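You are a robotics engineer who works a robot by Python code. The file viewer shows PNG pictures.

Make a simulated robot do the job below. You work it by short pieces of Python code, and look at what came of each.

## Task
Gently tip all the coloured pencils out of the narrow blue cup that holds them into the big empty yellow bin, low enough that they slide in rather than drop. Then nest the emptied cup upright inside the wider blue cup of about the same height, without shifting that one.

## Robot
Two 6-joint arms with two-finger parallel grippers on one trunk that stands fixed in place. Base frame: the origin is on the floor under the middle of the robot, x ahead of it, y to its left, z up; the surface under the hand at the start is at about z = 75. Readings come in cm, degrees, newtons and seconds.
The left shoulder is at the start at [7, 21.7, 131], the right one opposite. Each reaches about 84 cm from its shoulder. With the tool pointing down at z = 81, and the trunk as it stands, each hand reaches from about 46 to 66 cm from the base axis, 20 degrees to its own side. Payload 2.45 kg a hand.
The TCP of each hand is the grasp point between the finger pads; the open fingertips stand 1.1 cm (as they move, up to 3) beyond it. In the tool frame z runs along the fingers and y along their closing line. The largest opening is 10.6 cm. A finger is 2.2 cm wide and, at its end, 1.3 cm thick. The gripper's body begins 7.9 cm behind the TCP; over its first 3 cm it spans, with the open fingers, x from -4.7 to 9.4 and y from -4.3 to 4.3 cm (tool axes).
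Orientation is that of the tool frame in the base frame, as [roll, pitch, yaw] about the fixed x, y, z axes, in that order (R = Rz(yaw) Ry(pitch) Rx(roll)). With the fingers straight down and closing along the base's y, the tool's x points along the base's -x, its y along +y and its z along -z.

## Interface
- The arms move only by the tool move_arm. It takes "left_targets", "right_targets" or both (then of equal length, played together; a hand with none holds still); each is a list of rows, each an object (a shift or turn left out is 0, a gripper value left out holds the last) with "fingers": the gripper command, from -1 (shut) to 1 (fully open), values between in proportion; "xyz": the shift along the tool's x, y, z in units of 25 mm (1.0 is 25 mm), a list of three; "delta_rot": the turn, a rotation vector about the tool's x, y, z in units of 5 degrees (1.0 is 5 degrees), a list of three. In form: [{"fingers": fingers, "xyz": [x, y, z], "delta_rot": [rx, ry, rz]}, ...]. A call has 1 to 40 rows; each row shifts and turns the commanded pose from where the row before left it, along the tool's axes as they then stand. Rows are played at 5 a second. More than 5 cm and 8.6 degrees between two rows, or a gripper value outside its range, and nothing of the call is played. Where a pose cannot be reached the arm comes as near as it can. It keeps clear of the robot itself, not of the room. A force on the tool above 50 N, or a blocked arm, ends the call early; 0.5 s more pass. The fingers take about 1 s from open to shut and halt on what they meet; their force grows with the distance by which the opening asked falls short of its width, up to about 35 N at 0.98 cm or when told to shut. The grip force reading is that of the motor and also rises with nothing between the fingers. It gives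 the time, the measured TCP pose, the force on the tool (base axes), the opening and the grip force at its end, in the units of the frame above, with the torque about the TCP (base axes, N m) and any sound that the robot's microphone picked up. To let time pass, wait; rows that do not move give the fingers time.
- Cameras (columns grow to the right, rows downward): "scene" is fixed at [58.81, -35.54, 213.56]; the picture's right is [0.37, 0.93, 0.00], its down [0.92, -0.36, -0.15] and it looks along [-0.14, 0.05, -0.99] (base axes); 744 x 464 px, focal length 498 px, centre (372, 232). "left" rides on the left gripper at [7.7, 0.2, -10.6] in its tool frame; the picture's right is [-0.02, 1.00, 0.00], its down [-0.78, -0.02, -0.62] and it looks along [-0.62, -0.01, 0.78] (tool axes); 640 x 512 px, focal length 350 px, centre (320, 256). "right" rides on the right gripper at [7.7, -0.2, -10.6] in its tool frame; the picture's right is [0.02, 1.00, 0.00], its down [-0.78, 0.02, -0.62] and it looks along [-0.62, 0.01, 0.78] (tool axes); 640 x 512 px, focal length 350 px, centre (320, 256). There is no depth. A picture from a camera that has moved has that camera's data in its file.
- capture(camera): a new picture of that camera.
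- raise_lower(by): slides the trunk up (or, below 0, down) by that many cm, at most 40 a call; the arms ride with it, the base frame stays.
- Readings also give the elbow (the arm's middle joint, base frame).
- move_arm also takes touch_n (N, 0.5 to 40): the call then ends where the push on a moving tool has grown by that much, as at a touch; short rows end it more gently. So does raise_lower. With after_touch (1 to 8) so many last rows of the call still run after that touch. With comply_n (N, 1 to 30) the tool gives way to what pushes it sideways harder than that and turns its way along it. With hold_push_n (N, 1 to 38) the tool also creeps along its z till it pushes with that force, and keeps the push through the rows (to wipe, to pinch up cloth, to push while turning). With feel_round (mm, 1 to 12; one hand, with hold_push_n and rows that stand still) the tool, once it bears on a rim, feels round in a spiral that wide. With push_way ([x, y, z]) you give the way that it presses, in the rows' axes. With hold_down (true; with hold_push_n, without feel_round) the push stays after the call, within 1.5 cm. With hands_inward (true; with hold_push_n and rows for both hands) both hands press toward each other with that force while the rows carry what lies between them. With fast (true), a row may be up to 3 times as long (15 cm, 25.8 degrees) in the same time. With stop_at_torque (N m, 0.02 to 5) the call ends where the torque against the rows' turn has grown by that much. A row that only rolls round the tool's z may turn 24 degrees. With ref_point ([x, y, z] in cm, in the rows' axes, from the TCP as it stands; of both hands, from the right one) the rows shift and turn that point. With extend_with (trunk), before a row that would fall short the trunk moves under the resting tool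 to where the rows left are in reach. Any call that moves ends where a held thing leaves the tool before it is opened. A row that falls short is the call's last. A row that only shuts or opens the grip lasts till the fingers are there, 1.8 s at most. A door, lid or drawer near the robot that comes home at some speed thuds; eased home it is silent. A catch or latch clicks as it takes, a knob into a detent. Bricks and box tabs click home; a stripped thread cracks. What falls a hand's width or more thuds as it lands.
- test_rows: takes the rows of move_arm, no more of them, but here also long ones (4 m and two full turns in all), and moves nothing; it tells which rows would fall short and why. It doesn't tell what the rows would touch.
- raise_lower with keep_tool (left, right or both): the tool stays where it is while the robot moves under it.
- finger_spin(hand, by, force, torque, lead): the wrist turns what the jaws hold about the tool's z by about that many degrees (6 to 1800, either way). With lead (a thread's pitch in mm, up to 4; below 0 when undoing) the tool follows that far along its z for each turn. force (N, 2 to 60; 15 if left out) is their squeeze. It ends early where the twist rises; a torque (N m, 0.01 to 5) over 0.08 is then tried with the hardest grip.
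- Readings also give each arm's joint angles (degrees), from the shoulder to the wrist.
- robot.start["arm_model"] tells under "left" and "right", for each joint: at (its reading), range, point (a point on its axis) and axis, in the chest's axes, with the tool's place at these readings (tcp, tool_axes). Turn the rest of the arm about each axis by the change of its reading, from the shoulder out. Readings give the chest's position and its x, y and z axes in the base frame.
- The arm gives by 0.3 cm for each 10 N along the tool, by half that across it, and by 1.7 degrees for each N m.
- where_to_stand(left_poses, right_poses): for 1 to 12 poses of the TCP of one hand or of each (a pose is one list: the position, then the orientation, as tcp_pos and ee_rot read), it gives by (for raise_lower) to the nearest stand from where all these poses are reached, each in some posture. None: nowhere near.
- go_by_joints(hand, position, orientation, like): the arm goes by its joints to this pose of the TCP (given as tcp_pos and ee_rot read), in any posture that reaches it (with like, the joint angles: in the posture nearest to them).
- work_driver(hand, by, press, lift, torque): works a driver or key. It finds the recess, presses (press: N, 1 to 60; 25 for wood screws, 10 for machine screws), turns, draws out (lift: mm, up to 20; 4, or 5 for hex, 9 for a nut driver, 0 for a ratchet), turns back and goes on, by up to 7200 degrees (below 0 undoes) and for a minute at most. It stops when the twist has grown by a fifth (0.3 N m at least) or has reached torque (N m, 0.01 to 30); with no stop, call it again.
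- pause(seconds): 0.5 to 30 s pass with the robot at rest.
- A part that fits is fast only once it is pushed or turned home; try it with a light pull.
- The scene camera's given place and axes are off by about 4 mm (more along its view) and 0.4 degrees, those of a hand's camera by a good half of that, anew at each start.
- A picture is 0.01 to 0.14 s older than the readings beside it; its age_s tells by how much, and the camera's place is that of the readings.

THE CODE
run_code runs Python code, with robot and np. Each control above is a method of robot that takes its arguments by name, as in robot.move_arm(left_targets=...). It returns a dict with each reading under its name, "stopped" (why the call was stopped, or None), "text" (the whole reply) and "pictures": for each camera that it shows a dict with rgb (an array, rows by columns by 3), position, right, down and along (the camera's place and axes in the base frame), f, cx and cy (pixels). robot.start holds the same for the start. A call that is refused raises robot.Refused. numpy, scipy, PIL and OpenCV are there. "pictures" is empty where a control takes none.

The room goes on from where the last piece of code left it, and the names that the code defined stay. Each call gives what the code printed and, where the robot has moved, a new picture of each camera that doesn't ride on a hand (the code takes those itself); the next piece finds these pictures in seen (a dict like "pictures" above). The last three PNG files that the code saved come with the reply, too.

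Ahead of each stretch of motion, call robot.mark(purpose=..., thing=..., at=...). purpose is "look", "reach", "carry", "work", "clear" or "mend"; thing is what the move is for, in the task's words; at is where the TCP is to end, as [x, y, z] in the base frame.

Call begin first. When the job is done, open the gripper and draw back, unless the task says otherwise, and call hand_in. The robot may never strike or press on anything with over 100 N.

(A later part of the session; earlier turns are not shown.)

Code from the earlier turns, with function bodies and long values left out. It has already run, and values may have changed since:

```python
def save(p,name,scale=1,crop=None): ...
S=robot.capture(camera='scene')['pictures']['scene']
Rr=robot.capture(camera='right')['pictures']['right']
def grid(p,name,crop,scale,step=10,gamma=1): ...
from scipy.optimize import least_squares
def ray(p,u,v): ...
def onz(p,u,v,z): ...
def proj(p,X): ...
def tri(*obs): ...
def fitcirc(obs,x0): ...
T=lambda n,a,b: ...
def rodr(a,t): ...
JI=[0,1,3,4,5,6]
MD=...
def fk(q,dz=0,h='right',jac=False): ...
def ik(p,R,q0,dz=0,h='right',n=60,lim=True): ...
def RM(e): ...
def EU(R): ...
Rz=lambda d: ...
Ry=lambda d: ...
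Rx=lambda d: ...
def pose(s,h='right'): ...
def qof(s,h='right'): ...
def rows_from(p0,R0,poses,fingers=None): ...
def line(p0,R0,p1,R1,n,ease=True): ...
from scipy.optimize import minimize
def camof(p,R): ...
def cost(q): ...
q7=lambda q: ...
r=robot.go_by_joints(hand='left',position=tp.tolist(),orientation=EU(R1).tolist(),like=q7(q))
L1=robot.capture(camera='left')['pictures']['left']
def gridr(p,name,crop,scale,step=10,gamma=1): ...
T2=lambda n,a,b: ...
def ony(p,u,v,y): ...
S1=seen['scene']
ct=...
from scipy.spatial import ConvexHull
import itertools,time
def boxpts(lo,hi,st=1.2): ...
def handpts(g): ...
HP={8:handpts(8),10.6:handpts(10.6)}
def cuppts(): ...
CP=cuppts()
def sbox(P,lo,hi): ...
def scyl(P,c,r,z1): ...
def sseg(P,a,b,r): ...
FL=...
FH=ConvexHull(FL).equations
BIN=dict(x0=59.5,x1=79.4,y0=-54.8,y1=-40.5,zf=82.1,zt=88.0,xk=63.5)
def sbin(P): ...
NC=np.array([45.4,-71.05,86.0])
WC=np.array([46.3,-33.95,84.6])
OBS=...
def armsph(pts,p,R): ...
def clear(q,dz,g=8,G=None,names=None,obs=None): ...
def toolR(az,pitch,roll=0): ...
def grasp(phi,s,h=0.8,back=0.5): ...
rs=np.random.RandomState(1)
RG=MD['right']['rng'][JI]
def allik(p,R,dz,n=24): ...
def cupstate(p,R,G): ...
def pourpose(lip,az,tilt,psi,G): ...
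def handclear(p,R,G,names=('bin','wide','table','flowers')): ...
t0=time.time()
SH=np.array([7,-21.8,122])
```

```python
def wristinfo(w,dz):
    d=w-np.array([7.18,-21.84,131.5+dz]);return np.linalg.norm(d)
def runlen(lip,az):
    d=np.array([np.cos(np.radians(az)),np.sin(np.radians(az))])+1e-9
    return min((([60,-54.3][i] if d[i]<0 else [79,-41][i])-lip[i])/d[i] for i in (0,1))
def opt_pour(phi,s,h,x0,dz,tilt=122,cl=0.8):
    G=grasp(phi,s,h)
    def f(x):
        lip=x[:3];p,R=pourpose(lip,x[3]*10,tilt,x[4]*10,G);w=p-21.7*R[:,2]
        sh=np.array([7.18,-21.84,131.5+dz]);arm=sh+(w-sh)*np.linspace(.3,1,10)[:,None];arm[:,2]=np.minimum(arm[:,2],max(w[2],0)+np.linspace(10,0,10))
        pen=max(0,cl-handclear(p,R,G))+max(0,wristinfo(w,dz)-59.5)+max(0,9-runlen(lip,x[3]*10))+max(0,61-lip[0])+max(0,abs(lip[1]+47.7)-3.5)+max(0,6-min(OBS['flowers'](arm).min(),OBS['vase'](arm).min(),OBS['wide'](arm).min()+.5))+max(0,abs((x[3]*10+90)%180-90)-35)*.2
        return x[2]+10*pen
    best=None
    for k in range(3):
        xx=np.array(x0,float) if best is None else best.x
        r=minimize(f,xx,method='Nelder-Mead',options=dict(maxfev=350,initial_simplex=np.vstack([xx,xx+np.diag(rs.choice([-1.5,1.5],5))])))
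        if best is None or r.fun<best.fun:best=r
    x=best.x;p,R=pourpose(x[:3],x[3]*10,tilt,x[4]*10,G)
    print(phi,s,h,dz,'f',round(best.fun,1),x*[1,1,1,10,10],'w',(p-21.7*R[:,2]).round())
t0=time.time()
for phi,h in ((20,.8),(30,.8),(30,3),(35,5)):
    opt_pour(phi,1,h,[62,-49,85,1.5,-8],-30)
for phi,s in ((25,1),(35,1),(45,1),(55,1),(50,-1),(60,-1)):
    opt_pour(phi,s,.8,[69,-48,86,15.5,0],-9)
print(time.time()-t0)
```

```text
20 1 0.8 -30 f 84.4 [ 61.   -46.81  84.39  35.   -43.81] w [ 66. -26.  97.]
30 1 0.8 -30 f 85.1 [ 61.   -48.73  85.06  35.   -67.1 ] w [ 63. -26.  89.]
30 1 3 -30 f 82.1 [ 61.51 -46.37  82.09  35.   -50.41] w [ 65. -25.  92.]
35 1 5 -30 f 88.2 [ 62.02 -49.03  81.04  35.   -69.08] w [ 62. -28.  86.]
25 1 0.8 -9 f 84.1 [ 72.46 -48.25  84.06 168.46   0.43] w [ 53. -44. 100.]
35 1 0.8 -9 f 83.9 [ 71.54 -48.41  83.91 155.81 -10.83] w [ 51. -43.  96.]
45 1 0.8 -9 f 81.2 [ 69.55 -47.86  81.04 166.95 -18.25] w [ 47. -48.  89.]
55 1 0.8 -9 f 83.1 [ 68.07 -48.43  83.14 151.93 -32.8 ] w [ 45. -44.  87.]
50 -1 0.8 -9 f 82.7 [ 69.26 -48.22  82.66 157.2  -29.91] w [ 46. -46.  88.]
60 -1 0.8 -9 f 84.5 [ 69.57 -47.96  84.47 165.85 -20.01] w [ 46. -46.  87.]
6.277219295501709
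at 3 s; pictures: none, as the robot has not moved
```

```python
NEED=dict(bin=.7,wide=1.5,table=1.5,flowers=2.0,vase=1.5)
def opt_pour2(phi,s,h,x0,tilt=122,mind=9,azmax=38,it=4):
    G=grasp(phi,s,h);p,R=pourpose(x0[:3],x0[3]*10,tilt,x0[4]*10,G)
    qs=[q for q in allik(p,R,x0[5]*5,20) if q[1]<90 and q[4]<0]
    if not qs: print('no ik');return
    qq=[qs[0]]
    def f(x,v=False):
        lip=x[:3];dz=x[5]*5;p,R=pourpose(lip,x[3]*10,tilt,x[4]*10,G)
        q,e=ik(p,R,qq[0],dz,n=12)
        if e<.05 and q[2]>15:qq[0]=q
        c=clear(q,dz,8,G,list(NEED))
        pen=e+sum(max(0,NEED[k]-c[k]) for k in c)+max(0,mind-runlen(lip,x[3]*10))+max(0,61-lip[0])+max(0,abs(lip[1]+47.7)-3.5)+max(0,abs((x[3]*10+90)%180-90)-azmax)*.2+max(0,25-q[2])*.1+max(0,-35-dz)
        if v:print(phi,s,h,'pen',round(pen,2),x*[1,1,1,10,10,5],q.round(),'run',round(runlen(lip,x[3]*10),1),{k:round(v,1) for k,v in c.items()})
        return x[2]+6*pen+.02*abs(dz+9)
    best=None
    for k in range(it):
        xx=np.array(x0,float) if best is None else best.x
        r=minimize(f,xx,method='Nelder-Mead',options=dict(maxfev=300,initial_simplex=np.vstack([xx,xx+np.diag(rs.choice([-1.,1.],6))])))
        if best is None or r.fun<best.fun:best=r
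    f(best.x,True);return best.x
t0=time.time()
for phi,h in ((20,.8),(30,.8),(22,2),(30,3),(30,5)):
    opt_pour2(phi,1,h,[61,-48,85,3.5,-7,-6])
for phi,s in ((25,1),(35,1),(45,1),(55,1),(50,-1)):
    for d in (-1.8,-4):opt_pour2(phi,s,.8,[69,-48,85,15,-1,d])
print(time.time()-t0)
```

```text
20 1 0.8 pen 0.0 [ 61.   -48.21  83.58  37.57 -52.62 -10.87] [ 48.   4.  31. -70. -84. 144.] run 11.8 {'bin': 0.7, 'wide': 8.2, 'table': 6.1, 'flowers': 9.8, 'vase': 14.4}
30 1 0.8 pen 0.0 [ 61.   -46.59  83.71  38.   -42.7  -23.95] [  63.    3.   27.  -72. -101.  130.] run 9.1 {'bin': 0.7, 'wide': 7.8, 'table': 5.3, 'flowers': 11.5, 'vase': 13.2}
22 1 2 pen 0.01 [ 61.31 -46.76  82.3   36.35 -52.29 -12.08] [ 51.   3.  27. -72. -87. 147.] run 9.7 {'bin': 0.7, 'wide': 7.4, 'table': 5.2, 'flowers': 10.4, 'vase': 14.9}
30 1 3 pen 0.0 [ 61.84 -46.71  81.79  37.81 -43.63 -22.89] [ 60.   4.  29. -72. -99. 131.] run 9.3 {'bin': 0.7, 'wide': 6.7, 'table': 4.5, 'flowers': 11.1, 'vase': 12.2}
30 1 5 pen 0.0 [ 62.91 -46.61  80.99  36.35 -64.04 -16.33] [ 46.   4.  34. -84. -89. 150.] run 9.5 {'bin': 0.7, 'wide': 4.3, 'table': 3.5, 'flowers': 11.0, 'vase': 11.6}
25 1 0.8 pen 0.0 [ 68.57 -49.16  84.03 142.07   3.43  -9.09] [ 25.  20.  72. -20. -53.  43.] run 10.9 {'bin': 0.7, 'wide': 4.2, 'table': 8.1, 'flowers': 2.9, 'vase': 5.9}
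25 1 0.8 pen 0.0 [ 67.39 -49.26  84.06 142.78   5.48  -9.06] [ 23.  20.  75. -21. -55.  42.] run 9.3 {'bin': 0.7, 'wide': 3.5, 'table': 8.1, 'flowers': 2.9, 'vase': 5.7}
35 1 0.8 pen 0.0 [ 71.09 -47.61  83.99 141.98 -18.81 -12.01] [ 19.  25.  76.  -5. -31.  48.] run 10.7 {'bin': 0.7, 'wide': 5.7, 'table': 5.8, 'flowers': 2.0, 'vase': 2.5}
35 1 0.8 pen 0.0 [ 69.74 -48.76  83.53 143.99 -12.74 -13.17] [ 18.  27.  79.  -7. -36.  47.] run 12.0 {'bin': 0.7, 'wide': 5.0, 'table': 5.6, 'flowers': 2.0, 'vase': 1.5}
45 1 0.8 pen 0.0 [ 69.43 -47.13  83.76 142.26 -26.87 -10.53] [ 13.  25.  74. -35. -14.  83.] run 10.0 {'bin': 0.7, 'wide': 1.9, 'table': 3.3, 'flowers': 2.0, 'vase': 1.5}
45 1 0.8 pen 0.0 [ 68.83 -48.6   83.7  142.31 -19.58 -11.  ] [ 13.  25.  75. -34. -20.  77.] run 11.2 {'bin': 0.7, 'wide': 2.5, 'table': 3.4, 'flowers': 2.2, 'vase': 1.5}
55 1 0.8 pen 0.0 [ 67.74 -47.7   85.76 147.11  -2.63  -9.  ] [ 12.  19.  74. -71. -26.  94.] run 9.2 {'bin': 0.8, 'wide': 1.5, 'table': 4.1, 'flowers': 4.0, 'vase': 4.5}
55 1 0.8 pen 0.0 [ 68.2  -46.16  85.77 146.83  -3.13  -9.  ] [ 13.  17.  74. -72. -27.  93.] run 9.4 {'bin': 0.8, 'wide': 1.5, 'table': 4.1, 'flowers': 5.0, 'vase': 5.7}
50 -1 0.8 pen 0.0 [ 69.85 -47.91  84.74 150.51 -11.67  -9.9 ] [ 14.  24.  71. -49. -15. -97.] run 11.3 {'bin': 0.7, 'wide': 2.2, 'table': 8.8, 'flowers': 2.0, 'vase': 2.2}
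50 -1 0.8 pen 0.0 [ 68.49 -47.78  84.41 142.95 -16.99  -8.95] [ 13.  21.  72. -61. -20. -82.] run 10.6 {'bin': 0.7, 'wide': 1.5, 'table': 8.5, 'flowers': 2.8, 'vase': 3.3}
26.17354416847229
at 3 s; pictures: none, as the robot has not moved
```

```python
for phi in (23,26,30):
  G=grasp(phi,1,.7,.6)
  for az in (-5,0,5,10):
    for dz in (-8,-10,-12):
      R=toolR(az,phi);p=NC-R@G[0]
      q,e=ik(p,R,[-11,65,46,153,-39,85],dz,lim=False)
      c=clear(q,dz,10.6)
      if e<.1 and q[3]<166:print(phi,az,dz,q.round(),{k:round(v,1) for k,v in c.items() if v<4})
print('nest')
phi=26;G=grasp(phi,1,.7,.6)
for az in (-40,-20,-10,0,10):
  for dz in (-10,-16,-22):
    R=toolR(az,phi);o=[]
    for z in (87,97):
      p=np.array([*WC[:2],z])-R@G[0]
      q,e=ik(p,R,[-20,20,110,30 if az>-15 else -50,-35,165 if az>-15 else 240],dz,lim=False);c=clear(q,dz,8,None,['flowers','vase']);o+=[q.round(),round(min(c.values()),1)]
    print(az,dz,*o)
```

```text
23 0 -8 [ -9.  62.  41. 162. -43.  74.] {'flowers': 2.1, 'sybin': 1.2, 'red': 2.5, 'cans': 0.9, 'brush': 1.9}
23 5 -8 [  5.  59.  28. 148. -56.  75.] {'flowers': -1.6, 'sybin': 1.2, 'red': 2.5, 'book': 3.5, 'cans': 0.7, 'brush': 1.6}
23 5 -10 [ -5.  63.  37. 156. -51.  76.] {'flowers': 1.3, 'sybin': 1.2, 'red': 2.5, 'book': 3.5, 'cans': 0.7, 'brush': 1.6}
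23 5 -12 [-13.  67.  43. 165. -48.  76.] {'flowers': 2.6, 'sybin': 1.2, 'red': 2.5, 'book': 3.5, 'cans': 0.7, 'brush': 1.6}
23 10 -10 [ 18.  59.  15. 136. -67.  73.] {'flowers': -4.6, 'sybin': 1.7, 'red': 2.5, 'book': 1.8, 'cans': 0.4, 'brush': 1.2}
23 10 -12 [  3.  63.  30. 148. -60.  78.] {'flowers': -0.3, 'sybin': 1.7, 'red': 2.5, 'book': 1.8, 'cans': 0.4, 'brush': 1.2}
26 0 -8 [-11.  63.  44. 159. -41.  79.] {'flowers': 2.6, 'sybin': 1.7, 'red': 3.0, 'cans': 0.9, 'brush': 1.8}
26 5 -8 [  1.  60.  32. 147. -53.  78.] {'flowers': -0.5, 'sybin': 1.7, 'red': 3.1, 'book': 3.9, 'cans': 0.7, 'brush': 1.5}
26 5 -10 [ -7.  65.  40. 154. -49.  80.] {'flowers': 2.0, 'sybin': 1.7, 'red': 3.1, 'book': 3.9, 'cans': 0.7, 'brush': 1.5}
26 5 -12 [-15.  69.  45. 163. -46.  80.] {'flowers': 2.7, 'sybin': 1.7, 'red': 3.1, 'book': 3.9, 'cans': 0.7, 'brush': 1.5}
26 10 -10 [ 10.  61.  24. 138. -62.  78.] {'flowers': -2.3, 'sybin': 2.1, 'red': 3.1, 'book': 2.4, 'cans': 0.4, 'brush': 1.2}
26 10 -12 [ -0.  65.  34. 147. -58.  81.] {'flowers': 0.6, 'sybin': 2.1, 'red': 3.1, 'book': 2.4, 'cans': 0.4, 'brush': 1.2}
30 -5 -8 [-20.  68.  54. 165. -29.  83.] {'flowers': 3.7, 'sybin': 2.4, 'red': 3.8, 'cans': 1.0, 'brush': 2.0}
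30 0 -8 [-12.  65.  46. 154. -39.  85.] {'flowers': 2.7, 'sybin': 2.4, 'red': 3.7, 'cans': 0.9, 'brush': 1.7}
30 0 -10 [-20.  70.  51. 163. -36.  84.] {'flowers': 3.4, 'sybin': 2.4, 'red': 3.7, 'cans': 0.8, 'brush': 1.7}
30 5 -8 [ -1.  62.  36. 143. -50.  84.] {'flowers': 0.4, 'sybin': 2.4, 'red': 3.8, 'cans': 0.7, 'brush': 1.4}
30 5 -10 [ -9.  67.  43. 150. -47.  85.] {'flowers': 2.3, 'sybin': 2.4, 'red': 3.8, 'cans': 0.7, 'brush': 1.4}
30 5 -12 [-17.  72.  48. 160. -44.  85.] {'flowers': 2.8, 'sybin': 2.5, 'red': 3.8, 'cans': 0.7, 'brush': 1.4}
30 10 -8 [ 21.  58.  14. 126. -65.  77.] {'flowers': -5.2, 'sybin': 2.7, 'red': 3.8, 'book': 2.9, 'cans': 0.4, 'brush': 1.0}
30 10 -10 [  6.  63.  30. 137. -59.  83.] {'flowers': -0.9, 'sybin': 2.7, 'red': 3.8, 'book': 2.9, 'cans': 0.4, 'brush': 1.0}
30 10 -12 [ -3.  67.  37. 144. -56.  85.] {'flowers': 1.3, 'sybin': 2.7, 'red': 3.8, 'book': 2.9, 'cans': 0.4, 'brush': 1.0}
nest
-40 -10 [-22.  -3. 123. -48. -52. 231.] 11.3 [-17.  -6. 137. -41. -65. 213.] 7.9
-40 -16 [-20.  -4. 132. -43. -60. 220.] 11.3 [ -9.  -8. 143. -40. -75. 203.] 7.9
-40 -22 [-14.  -6. 139. -40. -69. 210.] 11.3 [  3. -10. 146. -41. -86. 193.] 7.9
-20 -10 [-31.  24. 127. -26. -44. 234.] 7.8 [-30.  56. 142. -13. -66. 252.] -1.2
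-20 -16 [-30.  38. 136. -19. -57. 240.] 5.9 [-24.  80. 147.   0. -77. 268.] -5.5
-20 -22 [-30.  74. 144.  -8. -71. 267.] -1.2 [ -9.  81. 150.  16. -86. 262.] -5.3
-10 -10 [-36.  42. 127. -21. -38. 244.] 2.7 [-39.  87. 141. -18. -60. 283.] -5.8
-10 -16 [-43.  83. 136. -22. -55. 283.] -5.1 [-28. 100. 147.  -1. -67. 285.] -6.7
-10 -22 [-35.  85. 143. -15. -61. 279.] -4.2 [-12. 106. 150.  24. -71. 279.] -6.0
0 -10 [-41.  61. 125. -27. -30. 264.] -2.4 [-38.  76. 139. -35. -38. 285.] -4.7
0 -16 [-42.  76. 133. -35. -37. 285.] -3.4 [-29.  98. 146. -10. -52. 285.] -6.3
0 -22 [-36.  76. 142. -34. -40. 285.] -0.9 [-10. 106. 148.  33. -59. 266.] -6.1
10 -10 [-51.  86. 121. -53. -30. 305.] -6.7 [-46.  97. 138. -77. -36. 334.] -6.4
10 -16 [-54. 106. 131. -68. -45. 333.] -7.3 [-30.  94. 142. -18. -37. 285.] -6.2
10 -22 [-48. 108. 138. -63. -53. 326.] -7.5 [ -3.  82. 146.  58. -61. 223.] -5.9
at 3 s; pictures: none, as the robot has not moved
```

```python
phi=26;G=grasp(phi,1,.7,.6)
def selfobs(dz): return lambda P:np.minimum(sbox(P,[-22,-9,0],[-3,9,170]),sbox(P,[-12,-13,131.5+dz-17],[14,13,175]))
HC=HP[8][ConvexHull(HP[8]).vertices]
HC=np.vstack([HC,HP[8][::9]])
def fastclear(q,dz,G,names,H0=HC):
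    p,R,pts=fk(q,dz);C,rr=armsph(pts,p,R)
    loc=H0 if G is None else np.vstack([H0,CP[::2]@G[1].T+G[0]])
    P=np.vstack([C,loc@R.T+p]);r_=np.r_[rr,np.zeros(len(loc))]
    c=[(OBS[k](P)-r_).min() for k in names]+[(selfobs(dz)(P[12:])-r_[12:]).min()]
    return np.array(c),p,R
def plan(Q0,dz,G,need,tiltmax=None,free_end=False,extra=None,H0=HC,nfev=40):
    names=list(need);nd=np.r_[[need[k] for k in names],3.];N=len(Q0);Q0=np.array(Q0,float)
    lo=np.array([-63,-15,22,-160,-110,-168]);hi=np.array([160,125,138,161,-22,168])
    def unpack(x):
        Q=Q0.copy();Q[1:N-1]=x.reshape(-1,6);return Q
    def f(x):
        Q=unpack(x);out=[];E=[fastclear(q,dz,G,names,H0) for q in Q]
        for i in range(1,N-1):
            c,p,R=E[i];t=0 if G is None else np.degrees(np.arccos(np.clip((R@G[1][:,2])[2],-1,1)))
            tm=0 if tiltmax is None else tiltmax[i]
            out.append(np.r_[np.maximum(0,nd-c)*8,max(0,t-tm)*1.5,(Q[i]-Q[i-1])*.12,(Q[i+1]-Q[i])*.12,(Q[i+1]-2*Q[i]+Q[i-1])*.5,(E[i+1][1]-2*p+E[i-1][1])*1.2,(p-E[i-1][1])*.3,(E[i+1][1]-p)*.3])
        return np.concatenate(out)
    x0=np.clip(Q0[1:-1],lo+.01,hi-.01).ravel();m=len(f(x0))//(N-2)
    sp=np.kron(abs(np.subtract.outer(range(N-2),range(N-2)))<=1,np.ones((m,6)))
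    s=least_squares(f,x0,jac_sparsity=sp,bounds=(np.tile(lo,N-2),np.tile(hi,N-2)),max_nfev=nfev,diff_step=1e-4,x_scale=10)
    return unpack(s.x)
def show(Q,dz,G,g=8,th=4):
    for q in Q:
        p,R,pts=fk(q,dz);c=clear(q,dz,g,G);c['self']=fastclear(q,dz,G,[])[0][0]
        t=0 if G is None else np.degrees(np.arccos(np.clip((R@G[1][:,2])[2],-1,1)))
        print(q.round().astype(int),p.round(1),'az',round(np.degrees(np.arctan2(R[1,2],R[0,2]))),'dn',round(np.degrees(np.arcsin(-R[2,2]))),'tilt',round(t),{k:round(float(v),1) for k,v in c.items() if v<th})
def interp(W,N):
    W=np.array(W,float);s=np.r_[0,np.cumsum(np.linalg.norm(np.diff(W,axis=0),axis=1))]
    return np.array([np.interp(np.linspace(0,s[-1],N),s,W[:,j]) for j in range(W.shape[1])]).T
R=toolR(9,phi);p=NC+[-1,3.2,1]-R@G[0];qL,e=ik(p,R,[-11,65,46,153,-39,85],-8);print(qL,e)
for dz in (-8,-4,0,4,8): show([qL],dz,G)
R=toolR(2,phi);qF,e=ik(np.array([48,-24,101.]),R,[-20,0,110,15,-30,165],7,lim=False);print(qF,e)
t0=time.time()
N=18
Q=plan(interp([qL,[-55,62,65,110,-70,120],[-60,40,90,100,-70,120],[-45,10,110,70,-40,130],[-15,3,112,20,-24,160]],N),7,G,dict(flowers=3.5,vase=4,sybin=3,book=3,table=4,wide=4),[6]*N)
show(Q,7,G);print(time.time()-t0)
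```

```text
[-17.87  66.89  48.18 164.   -47.03  74.21] 0.4835592197511217
[-18  67  48 164 -47  74] [ 43.7 -67.9  86. ] az 9 dn 27 tilt 1 {'table': 0.2, 'flowers': 3.5, 'sybin': 2.6, 'red': 3.8}
[-18  67  48 164 -47  74] [ 43.7 -67.9  90. ] az 9 dn 27 tilt 1 {'flowers': 3.8, 'brush': 3.5}
[-18  67  48 164 -47  74] [ 43.7 -67.9  94. ] az 9 dn 27 tilt 1 {'brush': 2.3}
[-18  67  48 164 -47  74] [ 43.7 -67.9  98. ] az 9 dn 27 tilt 1 {'brush': 2.8}
[-18  67  48 164 -47  74] [ 43.7 -67.9 102. ] az 9 dn 27 tilt 1 {}
[-27.6   10.86 122.04   2.91 -30.18 187.46] 0.0002354033819090926
[-18  67  48 164 -47  74] [ 43.7 -67.9 101. ] az 9 dn 27 tilt 1 {}
[-18  69  43 157 -64  67] [ 39.9 -65.6 101.8] az 25 dn 30 tilt 6 {}
[-19  71  41 155 -77  61] [ 36.4 -63.6 102.8] az 37 dn 31 tilt 7 {}
[-21  72  40 154 -84  58] [ 34.  -62.2 103.4] az 45 dn 31 tilt 6 {}
[-23  73  42 153 -86  57] [ 33.1 -61.  102.9] az 50 dn 32 tilt 6 {'flowers': 3.7}
[-24  72  46 151 -82  60] [ 33.8 -59.4 101.3] az 51 dn 33 tilt 7 {'flowers': 3.5}
[-23  68  51 149 -72  65] [ 35.9 -57.4  98. ] az 46 dn 34 tilt 8 {'flowers': 3.8}
[-22  57  63 143 -59  71] [ 39.8 -48.6  92.9] az 43 dn 30 tilt 6 {'flowers': 0.9, 'vase': 2.8}
[-21  23  87 116 -36  75] [ 45.4 -22.9  89.9] az 36 dn 17 tilt 9 {'table': 3.8, 'wide': 3.7, 'flowers': 2.5, 'vase': 3.3}
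[-23   4  94  90 -33  83] [ 45.1 -12.   90.4] az 35 dn 18 tilt 9 {}
[-24  -3 100  72 -37  92] [44.5 -7.9 91.9] az 37 dn 20 tilt 6 {'self': 4.0}
[-24  -4 105  60 -41 102] [44.4 -7.9 93.3] az 39 dn 24 tilt 3 {'self': 3.7}
[-24  -1 110  52 -43 113] [45.  -9.7 94.7] az 37 dn 27 tilt 3 {}
[-23   2 113  45 -42 123] [ 46.3 -12.2  96.1] az 33 dn 29 tilt 5 {}
[-22   3 114  39 -39 132] [ 48.1 -14.5  97.7] az 26 dn 29 tilt 6 {}
[-20   4 115  33 -35 141] [ 50.3 -16.6  99.5] az 20 dn 26 tilt 5 {}
[-18   4 114  27 -30 151] [ 52.8 -18.3 101.6] az 14 dn 22 tilt 6 {}
[-15   3 112  20 -24 160] [ 55.3 -19.9 104. ] az 8 dn 16 tilt 10 {}
8.458049058914185
at 3 s; pictures: none, as the robot has not moved
```

```python
VC=np.array([26,-47.])
def plan(Q0,dz,G,need,tiltmax=None,extra=None,H0=HC,nfev=60,q6hi=-22):
    names=list(need);nd=np.r_[[need[k] for k in names],4.];N=len(Q0);Q0=np.array(Q0,float)
    lo=np.array([-62,-15,22,-160,-110,-168]);hi=np.array([160,80,136,161,q6hi,168])
    def unpack(x):
        Q=Q0.copy();Q[1:N-1]=x.reshape(-1,6);return Q
    def f(x):
        Q=unpack(x);out=[];E=[fastclear(q,dz,G,names,H0) for q in Q]
        for i in range(1,N-1):
            c,p,R=E[i];t=0 if G is None else np.degrees(np.arccos(np.clip((R@G[1][:,2])[2],-1,1)))
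            tm=0 if tiltmax is None else tiltmax[i]
            out.append(np.r_[np.maximum(0,nd-c)*6,max(0,t-tm)*1.,(Q[i]-Q[i-1])*.15,(Q[i+1]-Q[i])*.15,(Q[i+1]-2*Q[i]+Q[i-1])*.5,(E[i+1][1]-2*p+E[i-1][1])*1.2,(p-E[i-1][1])*.3,(E[i+1][1]-p)*.3,extra(i,p,R) if extra else 0])
        return np.concatenate(out)
    x0=np.clip(Q0[1:-1],lo+.01,hi-.01).ravel();m=len(f(x0))//(N-2)
    sp=np.kron(abs(np.subtract.outer(range(N-2),range(N-2)))<=1,np.ones((m,6)))
    s=least_squares(f,x0,jac_sparsity=sp,bounds=(np.tile(lo,N-2),np.tile(hi,N-2)),max_nfev=nfev,diff_step=1e-4,x_scale=10)
    return unpack(s.x)
N=20;ang=np.radians(np.interp(range(N),[0,3,15,19],[-50,-85,-275,-315]))
ex=lambda i,p,R:4*(-(p[0]-VC[0])*np.sin(ang[i])+(p[1]-VC[1])*np.cos(ang[i]))
t0=time.time()
for dz in (7,):
    Q=plan(interp([qL,[-58,62,55,130,-70,110],[-62,50,70,110,-75,120],[-62,30,90,90,-60,120],[-50,10,110,60,-40,130],[-22,3,114,30,-35,150]],N),dz,G,dict(flowers=3.5,vase=4,sybin=3,book=3,table=4,wide=4),[6]*N,ex,nfev=120)
    show(Q,dz,G);print(time.time()-t0)
```

```text
[-18  67  48 164 -47  74] [ 43.7 -67.9 101. ] az 9 dn 27 tilt 1 {}
[-22  68  42 161 -61  67] [ 37.2 -67.2  99.1] az 20 dn 32 tilt 6 {}
[-25  67  37 161 -73  61] [ 31.7 -65.7  98.1] az 29 dn 33 tilt 7 {}
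[-29  67  35 160 -82  54] [ 27.4 -63.7  97.6] az 38 dn 32 tilt 6 {'sybin': 3.9}
[-33  66  35 159 -88  48] [ 23.3 -61.7  97.1] az 46 dn 32 tilt 6 {'sybin': 3.5}
[-37  66  36 157 -92  42] [ 19.7 -59.6  96.4] az 53 dn 32 tilt 6 {'sybin': 3.0}
[-41  65  39 155 -94  37] [ 16.6 -57.3  95.2] az 60 dn 32 tilt 6 {}
[-44  64  43 151 -93  32] [ 13.7 -54.6  93.6] az 67 dn 32 tilt 6 {}
[-47  62  48 146 -91  29] [ 10.9 -51.2  91.8] az 74 dn 31 tilt 6 {}
[-49  59  55 141 -89  28] [  8.5 -46.9  89.8] az 81 dn 30 tilt 6 {}
[-51  56  63 135 -85  29] [  6.7 -41.4  88.1] az 87 dn 28 tilt 6 {}
[-52  50  73 128 -81  33] [  6.3 -34.7  86.8] az 90 dn 25 tilt 6 {}
[-52  44  83 121 -76  40] [  8.  -27.2  86.5] az 89 dn 23 tilt 6 {}
[-49  35  92 114 -70  51] [ 12.5 -19.8  87.2] az 85 dn 21 tilt 7 {'table': 3.9, 'flowers': 3.4}
[-44  27 101 104 -64  64] [ 19.9 -14.2  89.1] az 79 dn 21 tilt 6 {'table': 3.8, 'flowers': 3.4}
[-37  22 106  92 -57  79] [ 28.6 -12.1  90.9] az 69 dn 25 tilt 1 {}
[-32  18 110  78 -51  95] [ 35.5 -12.2  92.5] az 58 dn 29 tilt 3 {}
[-27  14 112  63 -45 113] [ 41.7 -13.8  94.1] az 45 dn 31 tilt 6 {}
[-23  10 112  47 -39 131] [ 46.8 -15.9  95.9] az 30 dn 31 tilt 6 {}
[-22   3 114  30 -35 150] [ 49.1 -16.8  97.5] az 19 dn 29 tilt 3 {}
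17.384389877319336
at 3 s; pictures: none, as the robot has not moved
```

```python
Qcarry=Q.copy()
def opt_pour3(G,x0,tilt,dz,q0,xmin=61.3,cl=.7,it=3,reg=0.02,v=True,q4min=24):
    qq=[np.array(q0,float)];x0=np.array(x0,float)
    def f(x,v=False):
        lip=x[:3];p,R=pourpose(lip,x[3]*10,tilt,x[4]*10,G)
        q,e=ik(p,R,qq[0],dz,n=12,lim=False)
        if e<.05 and q[2]>15:qq[0]=q
        c=handclear(p,R,G,('bin',))
        pen=e+max(0,cl-c)+max(0,xmin-lip[0])+max(0,abs(lip[1]+47.7)-4)+max(0,q4min-q[2])*.1+max(0,q[5]-167)*.1+max(0,-110-q[4])*.1
        if v:print(tilt,dz,'pen',round(pen,2),x*[1,1,1,10,10],q.round(),'run',round(runlen(lip,x[3]*10),1),round(c,2))
        return x[2]+6*pen+.25*max(0,15-runlen(lip,x[3]*10))+reg*((x-x0)**2).sum()
    best=None
    for k in range(it):
        xx=x0 if best is None else best.x
        r=minimize(f,xx,method='Nelder-Mead',options=dict(maxfev=250,initial_simplex=np.vstack([xx,xx+np.diag(rs.choice([-.7,.7],5))])))
        if best is None or r.fun<best.fun:best=r
    f(best.x,v);return best.x,qq[0]
t0=time.time()
for dz in (-12,-18,-25):
    for tilt in (90,102,114,126,138):
        opt_pour3(G,[61.3,-48.5,84,3.5,-5],tilt,dz,[50,4,35,-70,-85,144])
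print(time.time()-t0)
```

```text
90 -12 pen 0.0 [ 63.01 -48.43  82.89  29.67 -30.62] [ 62.  13.  24. -33. -89. 147.] run 15.0 0.7
102 -12 pen 0.0 [ 61.4  -49.66  83.64  35.24 -41.79] [ 52.  10.  37. -50. -90. 143.] run 15.0 0.71
114 -12 pen 0.0 [ 61.3  -48.99  82.57  45.85 -37.38] [ 52.   7.  32. -58. -87. 135.] run 11.1 0.7
126 -12 pen 0.0 [ 61.3  -49.39  83.49  43.99 -53.36] [ 50.   4.  25. -79. -82. 146.] run 12.1 0.7
138 -12 pen 0.0 [ 61.3  -50.25  84.14  54.23 -44.5 ] [ 48.   4.  25. -84. -81. 134.] run 11.4 0.7
90 -18 pen 0.0 [ 62.75 -48.45  83.    29.69 -32.15] [  59.   13.   41.  -34. -100.  140.] run 15.0 0.7
102 -18 pen 0.0 [ 61.32 -48.66  82.79  31.28 -32.64] [ 65.  10.  26. -45. -98. 140.] run 14.8 0.7
114 -18 pen 0.0 [ 61.3  -48.69  82.65  39.41 -36.04] [ 61.   7.  26. -57. -95. 134.] run 12.1 0.7
126 -18 pen 0.0 [ 61.4  -49.13  82.42  52.09 -37.74] [ 47.   5.  43. -68. -89. 120.] run 10.3 0.7
138 -18 pen 0.01 [ 61.4  -49.93  84.4   44.98 -52.16] [ 49.   4.  33. -85. -86. 130.] run 12.6 0.7
90 -25 pen 0.01 [ 62.63 -47.99  82.76  27.53 -25.12] [  71.   14.   33.  -32. -107.  136.] run 15.1 0.7
102 -25 pen 0.0 [ 61.3  -48.75  82.98  31.18 -31.87] [  67.   11.   35.  -46. -106.  131.] run 15.0 0.7
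114 -25 pen 0.0 [ 61.32 -48.77  82.46  42.24 -34.62] [  58.    8.   44.  -57. -101.  119.] run 11.6 0.7
126 -25 pen 0.01 [ 61.32 -48.84  82.45  48.7  -38.37] [ 51.   5.  49. -69. -95. 112.] run 10.4 0.7
138 -25 pen 0.01 [ 61.4  -49.8   84.16  47.94 -45.28] [ 49.   4.  48. -81. -90. 112.] run 11.9 0.7
9.18384861946106
at 3 s; pictures: none, as the robot has not moved
```

```python
cur=r
for az,pt,tp in [(0,26,(40.5,-71,86.3)),(3,30,(40.3,-71,86.5)),(5,30,(40,-70.9,87)),(6,32,(40,-70.9,87)),(8,30,(39.5,-71,87.5)),(4,28,(40,-71.2,86.5))]:
    R=toolR(az,pt);q,e=ik(np.array(tp),R,[-11,65,46,153,-39,85],-8,lim=False)
    m={}
    for dz in np.linspace(0,-8,9):
        for k,v in clear(q,dz,10.6).items():m[k]=min(m.get(k,99),v)
    m2={}
    for s in np.linspace(0,1,25):
        for k,v in clear(qof(cur)+(q-qof(cur))*s,0,10.6).items():m2[k]=min(m2.get(k,99),v)
    print(az,pt,tp,q.round(),round(e,2),{k:round(v,1) for k,v in m.items() if v<4},{k:round(v,1) for k,v in m2.items() if v<5})
show([qof(cur)+(q-qof(cur))*s for s in np.linspace(0,1,9)],0,None,10.6,6)
```

```text
0 26 (40.5, -71, 86.3) [-34.  73.  53. 193. -40.  63.] 0.0 {'sybin': 2.7, 'red': 3.0, 'book': 3.7, 'cans': 1.6, 'brush': 1.9} {'flowers': 1.1, 'cans': 4.3, 'brush': 1.1}
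3 30 (40.3, -71, 86.5) [-34.  75.  52. 185. -42.  70.] 0.0 {'sybin': 3.6, 'red': 3.9, 'book': 3.7, 'cans': 1.7, 'brush': 1.8} {'flowers': 1.1, 'cans': 4.5, 'brush': 1.1}
5 30 (40, -70.9, 87) [-34.  75.  51. 184. -44.  69.] 0.0 {'sybin': 3.7, 'book': 3.5, 'cans': 1.9, 'brush': 1.9} {'flowers': 1.1, 'cans': 5.0, 'brush': 1.5}
6 32 (40, -70.9, 87) [-34.  76.  51. 181. -45.  72.] 0.0 {'sybin': 3.7, 'book': 3.6, 'cans': 1.9, 'brush': 1.8} {'flowers': 1.1, 'cans': 5.0, 'brush': 1.4}
8 30 (39.5, -71, 87.5) [-31.  74.  47. 178. -49.  71.] 0.0 {'sybin': 3.9, 'book': 3.1, 'cans': 1.9, 'brush': 2.0} {'flowers': 1.1, 'brush': 2.0}
4 28 (40, -71.2, 86.5) [-30.  72.  49. 181. -45.  70.] 0.0 {'sybin': 3.3, 'red': 3.6, 'book': 3.3, 'cans': 1.6, 'brush': 1.9} {'flowers': 1.1, 'cans': 4.4, 'brush': 1.4}
code19:32: RuntimeWarning: invalid value encountered in arcsin
  print(q.round().astype(int),p.round(1),'az',round(np.degrees(np.arctan2(R[1,2],R[0,2]))),'dn',round(np.degrees(np.arcsin(-R[2,2]))),'tilt',round(t),{k:round(float(v),1) for k,v in c.items() if v<th})
Traceback (most recent call last):
  File "code22", line 12, in <module>
    show([qof(cur)+(q-qof(cur))*s for s in np.linspace(0,1,9)],0,None,10.6,6)
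    ~~~~^^^^^^^^^^^^^^^^^^^^^^^^^^^^^^^^^^^^^^^^^^^^^^^^^^^^^^^^^^^^^^^^^^^^^
  File "code19", line 32, in show
    print(q.round().astype(int),p.round(1),'az',round(np.degrees(np.arctan2(R[1,2],R[0,2]))),'dn',round(np.degrees(np.arcsin(-R[2,2]))),'tilt',round(t),{k:round(float(v),1) for k,v in c.items() if v<th})
                                                                                                  ~~~~~^^^^^^^^^^^^^^^^^^^^^^^^^^^^^^^^
ValueError: cannot convert float NaN to integer
at 3 s; pictures: none, as the robot has not moved
```

```python
def show(Q,dz,G,g=8,th=4):
    for q in Q:
        p,R,pts=fk(q,dz);c=clear(q,dz,g,G);c['self']=fastclear(q,dz,G,[])[0][0]
        t=0 if G is None else np.degrees(np.arccos(np.clip((R@G[1][:,2])[2],-1,1)))
        print(q.round().astype(int),p.round(1),'az',round(np.degrees(np.arctan2(R[1,2],R[0,2]))),'dn',round(np.degrees(np.arcsin(np.clip(-R[2,2],-1,1)))),'tilt',round(t),{k:round(float(v),1) for k,v in c.items() if v<th})
OBS['narrow']=lambda P:np.minimum(scyl(P,NC,4.0,86.0),sseg(P,[50,-71,89.4],[47.5,-71,84],1.2))
for phi in (26,28,30):
 G=grasp(phi,1,.7,.6)
 for az,dz in ((0,-7.5),(2,-8.5),(4,-9.5)):
  R=toolR(az,phi);p=NC-R@G[0];qg,e=ik(p,R,[-11,65,46,153,-39,85],dz,lim=False);w=p-21.7*R[:,2]
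  R2=toolR(az+8,phi-5);p2=w+[-.7,0,1.2]+21.7*R2[:,2];qa,e=ik(p2,R2,qg,dz,lim=False)
  m={}
  for d in np.linspace(0,dz,9):
      for k,v in clear(qa,d,10.6).items():m[k]=min(m.get(k,99),v)
  print(phi,az,dz,qg.round(),round(clear(qg,dz,10.6)['flowers'],1),p2,qa.round(),{k:round(v,1) for k,v in m.items() if v<3})
```

```text
26 0 -7.5 [ -9.  62.  42. 157. -42.  79.] 2.2 [ 44.66 -68.23  88.24] [-16.  66.  47. 170. -48.  71.] {'brush': 0.5, 'narrow': 0.8}
26 2 -8.5 [ -8.  63.  41. 156. -45.  79.] 2.2 [ 44.56 -68.23  88.24] [-16.  67.  46. 169. -51.  71.] {'brush': 0.5, 'narrow': 0.8}
26 4 -9.5 [ -8.  64.  40. 155. -48.  80.] 2.0 [ 44.46 -68.24  88.24] [-16.  68.  45. 168. -54.  72.] {'brush': 0.4, 'narrow': 0.8}
28 0 -7.5 [-10.  63.  44. 155. -41.  82.] 2.5 [ 44.72 -68.27  88.21] [-17.  67.  48. 169. -47.  73.] {'brush': 0.5, 'narrow': 0.8}
28 2 -8.5 [ -9.  64.  43. 154. -44.  82.] 2.3 [ 44.62 -68.27  88.21] [-17.  68.  48. 168. -49.  73.] {'brush': 0.5, 'narrow': 0.8}
28 4 -9.5 [ -9.  65.  42. 153. -46.  82.] 2.2 [ 44.53 -68.28  88.21] [-17.  69.  47. 167. -52.  74.] {'brush': 0.4, 'narrow': 0.8}
30 0 -7.5 [-10.  64.  45. 152. -40.  85.] 2.6 [ 44.78 -68.31  88.18] [-18.  68.  49. 167. -46.  75.] {'brush': 0.4, 'narrow': 0.7}
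30 2 -8.5 [-10.  65.  44. 152. -43.  85.] 2.4 [ 44.69 -68.31  88.18] [-18.  69.  49. 167. -48.  75.] {'brush': 0.4, 'narrow': 0.7}
30 4 -9.5 [ -9.  66.  43. 151. -45.  85.] 2.3 [ 44.59 -68.31  88.18] [-18.  71.  48. 166. -51.  76.] {'brush': 0.4, 'narrow': 0.7}
at 3 s; pictures: none, as the robot has not moved
```

```python
phi=27;G=grasp(phi,1,.7,.6);DZ=-8.5
R=toolR(2,phi);p=NC-R@G[0];qg,e=ik(p,R,[-11,65,46,153,-39,85],DZ);print(qg,e)
HO=np.vstack([HP[10.6][ConvexHull(HP[10.6]).vertices],HP[10.6][::2]])
for tp,az,pt in [((37.5,-68.5,92),26,35),((38.5,-69,92.5),25,33),((38,-69.5,93),26,34),((39,-70,92),22,33)]:
    qm,e=ik(np.array(tp),toolR(az,pt),qg,DZ,lim=False);show([qm],DZ,None,10.6,6)
qm,e=ik(np.array((38.5,-69,92.5)),toolR(25,33),qg,DZ,lim=False)
Q=plan(interp([qm,qg],10),DZ,None,dict(flowers=2.6,sybin=2,book=3,brush=2.2,narrow=1.2,cans=.8),H0=HO)
show(Q,DZ,None,10.6)
show([qof(cur)+(qm-qof(cur))*s for s in np.linspace(0,1,9)],0,None,10.6,7)
```

```text
[ -8.88  63.72  42.08 155.12 -44.09  80.53] 0.003840318851840153
[-52  90  45 194 -68  63] [ 37.6 -68.6  91.9] az 26 dn 35 tilt 0 {'flowers': 1.6, 'book': 5.6, 'cans': 5.2, 'brush': 4.2, 'narrow': 4.7}
[-36  83  43 178 -67  70] [ 38.5 -69.   92.5] az 25 dn 33 tilt 0 {'flowers': 2.9, 'book': 5.7, 'cans': 4.8, 'brush': 3.1, 'narrow': 5.1}
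[-32  82  41 172 -70  72] [ 38.  -69.5  93. ] az 26 dn 34 tilt 0 {'flowers': 2.9, 'book': 5.7, 'cans': 4.8, 'brush': 2.9, 'narrow': 5.7}
[-27  79  41 168 -66  75] [ 39. -70.  92.] az 22 dn 33 tilt 0 {'flowers': 3.1, 'book': 4.9, 'cans': 3.6, 'brush': 2.3, 'narrow': 4.7}
[-36  83  43 178 -67  70] [ 38.5 -69.   92.5] az 25 dn 33 tilt 0 {'flowers': 2.9, 'brush': 3.1}
[-27  80  43 161 -65  72] [ 38.4 -69.3  90.2] az 24 dn 39 tilt 0 {'flowers': 3.0, 'cans': 3.8, 'brush': 3.3, 'narrow': 3.3}
[-22  77  43 152 -62  74] [ 38.7 -69.7  88.5] az 22 dn 42 tilt 0 {'flowers': 3.0, 'sybin': 3.0, 'cans': 3.0, 'brush': 3.2, 'narrow': 2.1}
[-18  75  43 147 -60  76] [ 39.2 -70.1  87.4] az 19 dn 43 tilt 0 {'flowers': 3.0, 'sybin': 2.0, 'book': 3.8, 'cans': 2.5, 'brush': 3.0, 'narrow': 1.4}
[-16  73  42 146 -58  77] [ 39.7 -70.4  86.5] az 16 dn 42 tilt 0 {'flowers': 2.9, 'sybin': 1.9, 'book': 3.3, 'cans': 2.1, 'brush': 2.8, 'narrow': 1.0}
[-15  71  42 146 -55  79] [ 40.4 -70.7  85.9] az 13 dn 39 tilt 0 {'flowers': 2.9, 'sybin': 2.0, 'book': 3.1, 'cans': 1.8, 'brush': 2.6, 'narrow': 0.8}
[-14  69  42 148 -53  80] [ 41.1 -70.9  85.3] az 10 dn 37 tilt 0 {'flowers': 2.8, 'sybin': 2.1, 'red': 4.0, 'book': 3.1, 'cans': 1.5, 'brush': 2.5, 'narrow': 0.8}
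[-12  67  42 150 -50  80] [ 42.  -71.   84.9] az 7 dn 34 tilt 0 {'flowers': 2.7, 'sybin': 2.6, 'red': 3.1, 'book': 3.5, 'cans': 1.2, 'brush': 2.4, 'narrow': 1.0}
[-11  65  42 153 -47  81] [ 43.2 -71.   84.8] az 5 dn 31 tilt 0 {'flowers': 2.5, 'sybin': 2.1, 'red': 2.7, 'cans': 1.0, 'brush': 2.1, 'narrow': 1.0}
[ -9  64  42 155 -44  81] [ 44.8 -71.1  85.3] az 2 dn 27 tilt 0 {'flowers': 2.2, 'sybin': 1.9, 'red': 3.2, 'cans': 0.8, 'brush': 1.7, 'narrow': 1.3}
[  -2  108   33  102 -104  -56] [ 25.7 -77.6 126.9] az 68 dn 90 tilt 0 {'flowers': 1.1}
[ -6 105  34 111 -99 -40] [ 29.3 -76.2 122.5] az 42 dn 82 tilt 0 {'flowers': 1.0}
[-11 102  35 121 -95 -24] [ 32.4 -74.6 118.5] az 43 dn 75 tilt 0 {'flowers': 1.0}
[-15  99  37 130 -90  -8] [ 34.9 -72.8 114.7] az 42 dn 67 tilt 0 {'flowers': 1.1}
[-19  96  38 140 -85   7] [ 36.8 -71.1 111.4] az 41 dn 59 tilt 0 {'flowers': 1.4}
[-23  92  39 149 -81  23] [ 38.1 -69.8 108.5] az 39 dn 51 tilt 0 {'flowers': 1.8}
[-28  89  41 159 -76  39] [ 38.9 -68.9 105.8] az 35 dn 44 tilt 0 {'flowers': 2.1}
[-32  86  42 168 -72  55] [ 39.  -68.7 103.4] az 31 dn 38 tilt 0 {'flowers': 2.7}
[-36  83  43 178 -67  70] [ 38.5 -69.  101. ] az 25 dn 33 tilt 0 {'flowers': 3.3, 'brush': 4.7}
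at 3 s; pictures: none, as the robot has not moved
```

```python
qm=np.array([-23,78,42,151,-65,73.])
show([qof(cur)+(qm-qof(cur))*s for s in np.linspace(0,1,6)],0,None,10.6,7);show([qm],DZ,None,10.6,7)
pm,Rm,_=fk(qm,0)
robot.mark(purpose='reach',thing='narrow blue cup',at=[44.8,-71.1,85.3])
cur=robot.go_by_joints(hand='right',position=pm.tolist(),orientation=EU(Rm).tolist(),like=q7(qm));print(cur['text'])
R2=robot.capture(camera='right')['pictures']['right'];L2=robot.capture(camera='left')['pictures']['left']
grid(R2,'a.png',(0,0,640,512),2,40,.8);gridr(L2,'b.png',(180,40,480,290),3.5,20,.7)
```

```text
[  -2  108   33  102 -104  -56] [ 25.7 -77.6 126.9] az 68 dn 90 tilt 0 {'flowers': 1.1}
[ -6 102  34 111 -96 -30] [ 30.  -76.5 119.8] az 36 dn 80 tilt 0 {'flowers': 1.4}
[-10  96  36 121 -88  -4] [ 33.5 -74.8 113.2] az 36 dn 70 tilt 0 {'flowers': 1.8}
[-15  90  38 131 -80  22] [ 35.9 -72.8 107.2] az 34 dn 61 tilt 0 {'flowers': 2.1}
[-19  84  40 141 -73  47] [ 37.2 -71.  101.9] az 30 dn 52 tilt 0 {'flowers': 2.6}
[-23  78  42 151 -65  73] [ 37.4 -69.7  97. ] az 25 dn 44 tilt 0 {'flowers': 3.5, 'brush': 3.3}
[-23  78  42 151 -65  73] [ 37.4 -69.7  88.5] az 25 dn 44 tilt 0 {'flowers': 3.0, 'sybin': 3.0, 'book': 4.1, 'cans': 3.6, 'brush': 4.0, 'narrow': 2.6}
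t: 6.3
left_tcp_pos: [31.07, 27.09, 113.0]
left_ee_rot: [-92.9, -0.1, 154.9]
left_wrist_force: [-0.9, -0.3, 0.6]
left_moment: [-0.03, 0.02, -0.01]
left_finger_gap: 10.57
left_finger_force: 0.0
left_joint angles: [-8.8, 64.4, 0.0, 98.7, 148.9, -106.8, -6.2]
left_elbow: [7.99, 48.64, 117.74]
right_tcp_pos: [37.34, -69.73, 96.98]
right_ee_rot: [172.6, -45.5, 35.3]
right_wrist_force: [0.2, 0.1, 0.5]
right_moment: [-0.02, 0.01, 0.03]
right_finger_gap: 10.58
right_finger_force: 0.0
right_joint angles: [-21.6, 77.7, 0.0, 41.5, 149.6, -65.6, 73.4]
right_elbow: [7.3, -50.74, 124.09]
trunk travel left (down, up): [-78.3, 15.7]
chest position: [0.28, -0.17, 131.38]
chest axes: [[1.0, 0.0, -0.0016], [0.0, 1.0, 0.0008], [0.0016, -0.0008, 1.0]]
at 6 s; pictures: scene, a.png, b.png
```

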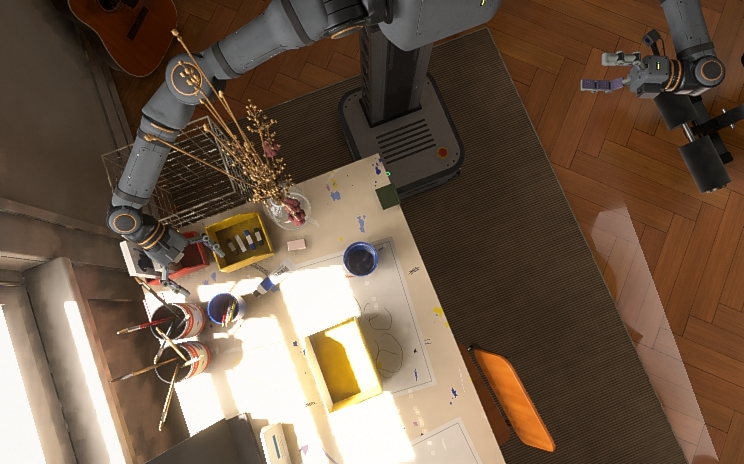

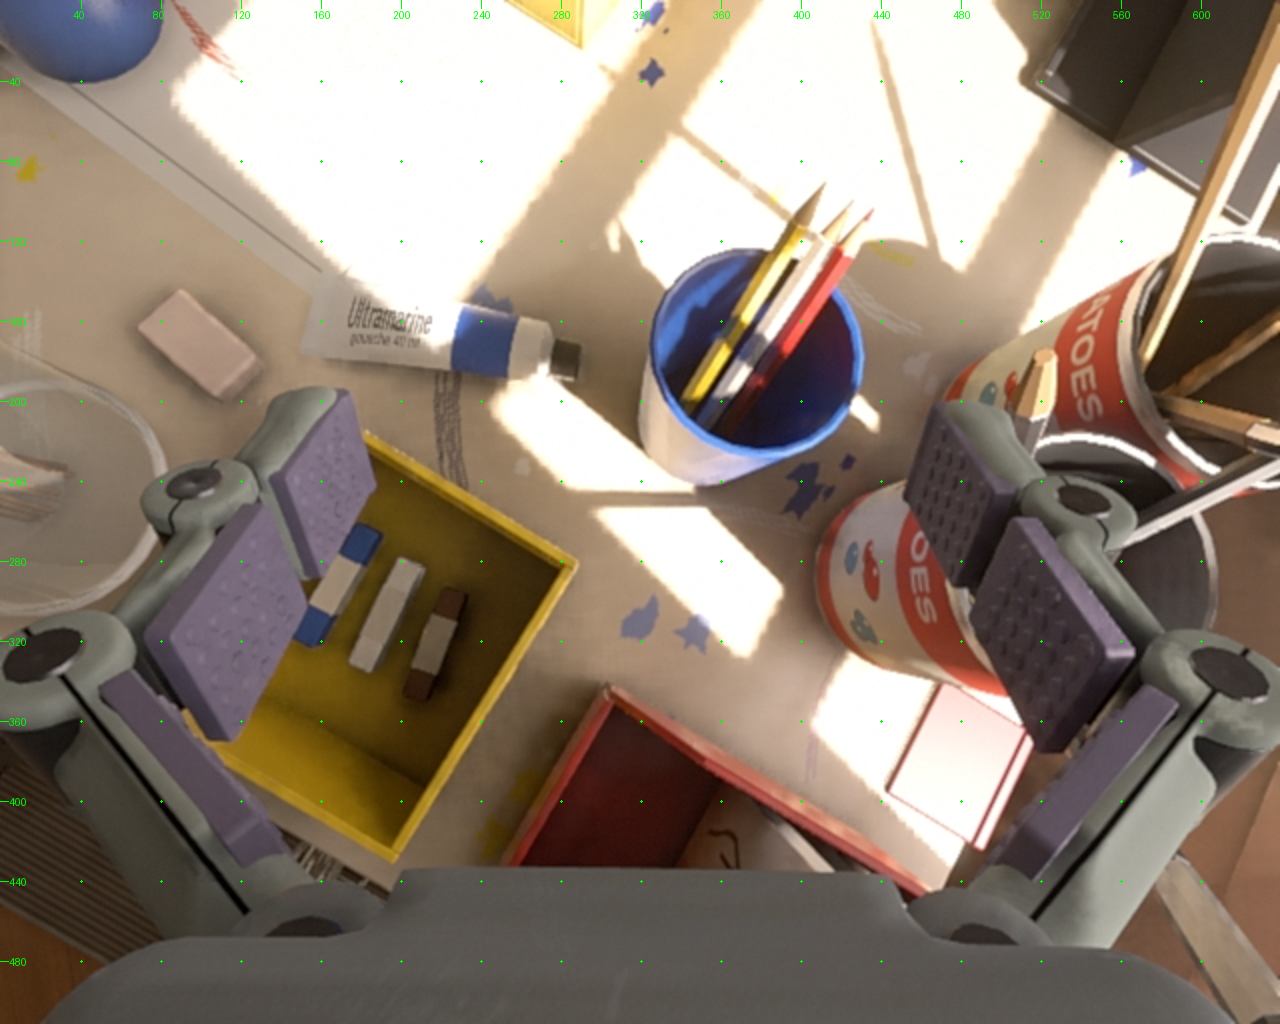

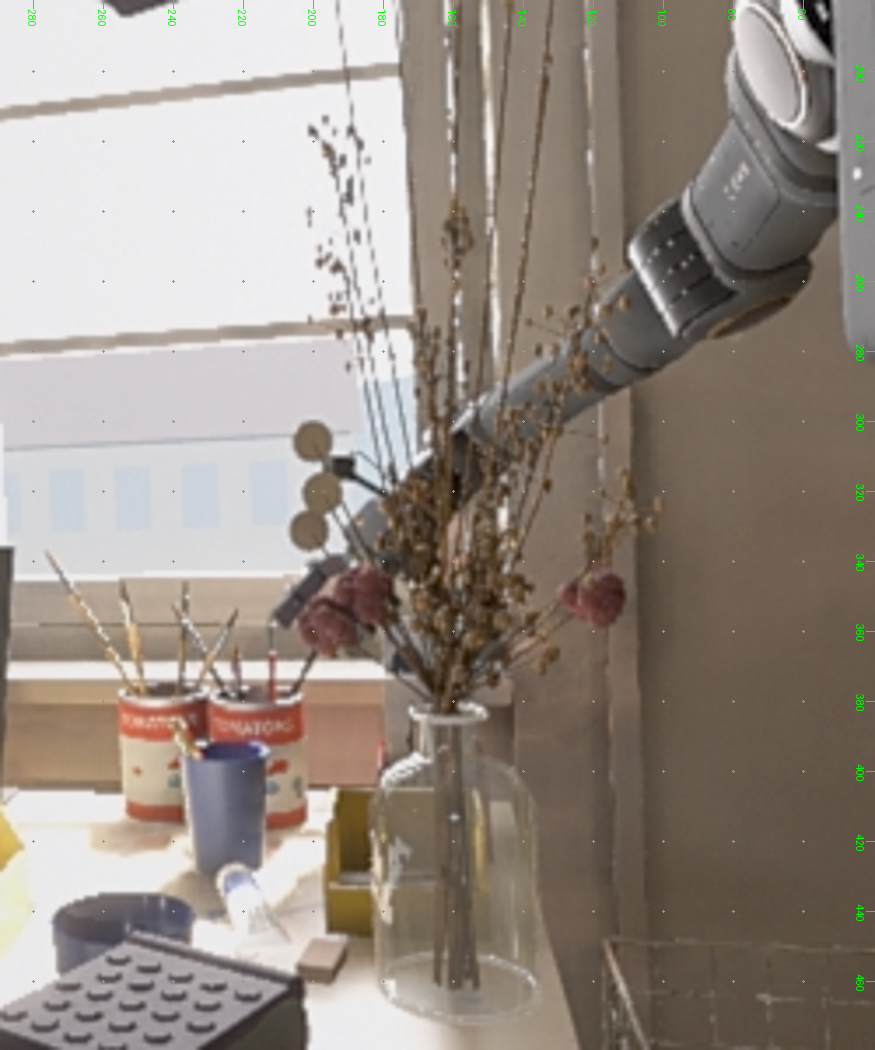

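```python
grid(R2,'a.png',(305,80,450,250),7,10,.6)
print('brush',tri((S,187,314),(Rr,324,219),(L1,362.5,223),(R2,522,177)))
print('sy corner',tri((Rr,372,126),(R2,288,281)),tri((Rr,381,31),(R2,197,431)))
print('mark',tri((Rr,402.3,232.3),(R2,325,35.5)),tri((Rr,327,113),(R2,346,316)))
print('bin corner',onz(R2,290.5,24,75.3))
```

```text
brush (array([ 44.91, -76.29,  95.52]), [1.9, 2.4, 1.1, 8.1])
sy corner (array([ 36.37, -69.11,  80.82]), [0.6, 1.1]) (array([ 23.4 , -69.33,  81.66]), [0.5, 0.8])
mark (array([ 51.74, -62.76,  88.08]), [0.8, 2.1]) (array([ 36.81, -76.14,  73.01]), [0.5, 0.8])
bin corner [ 60.59 -54.75  75.3 ]
at 6 s; pictures: a.png
```

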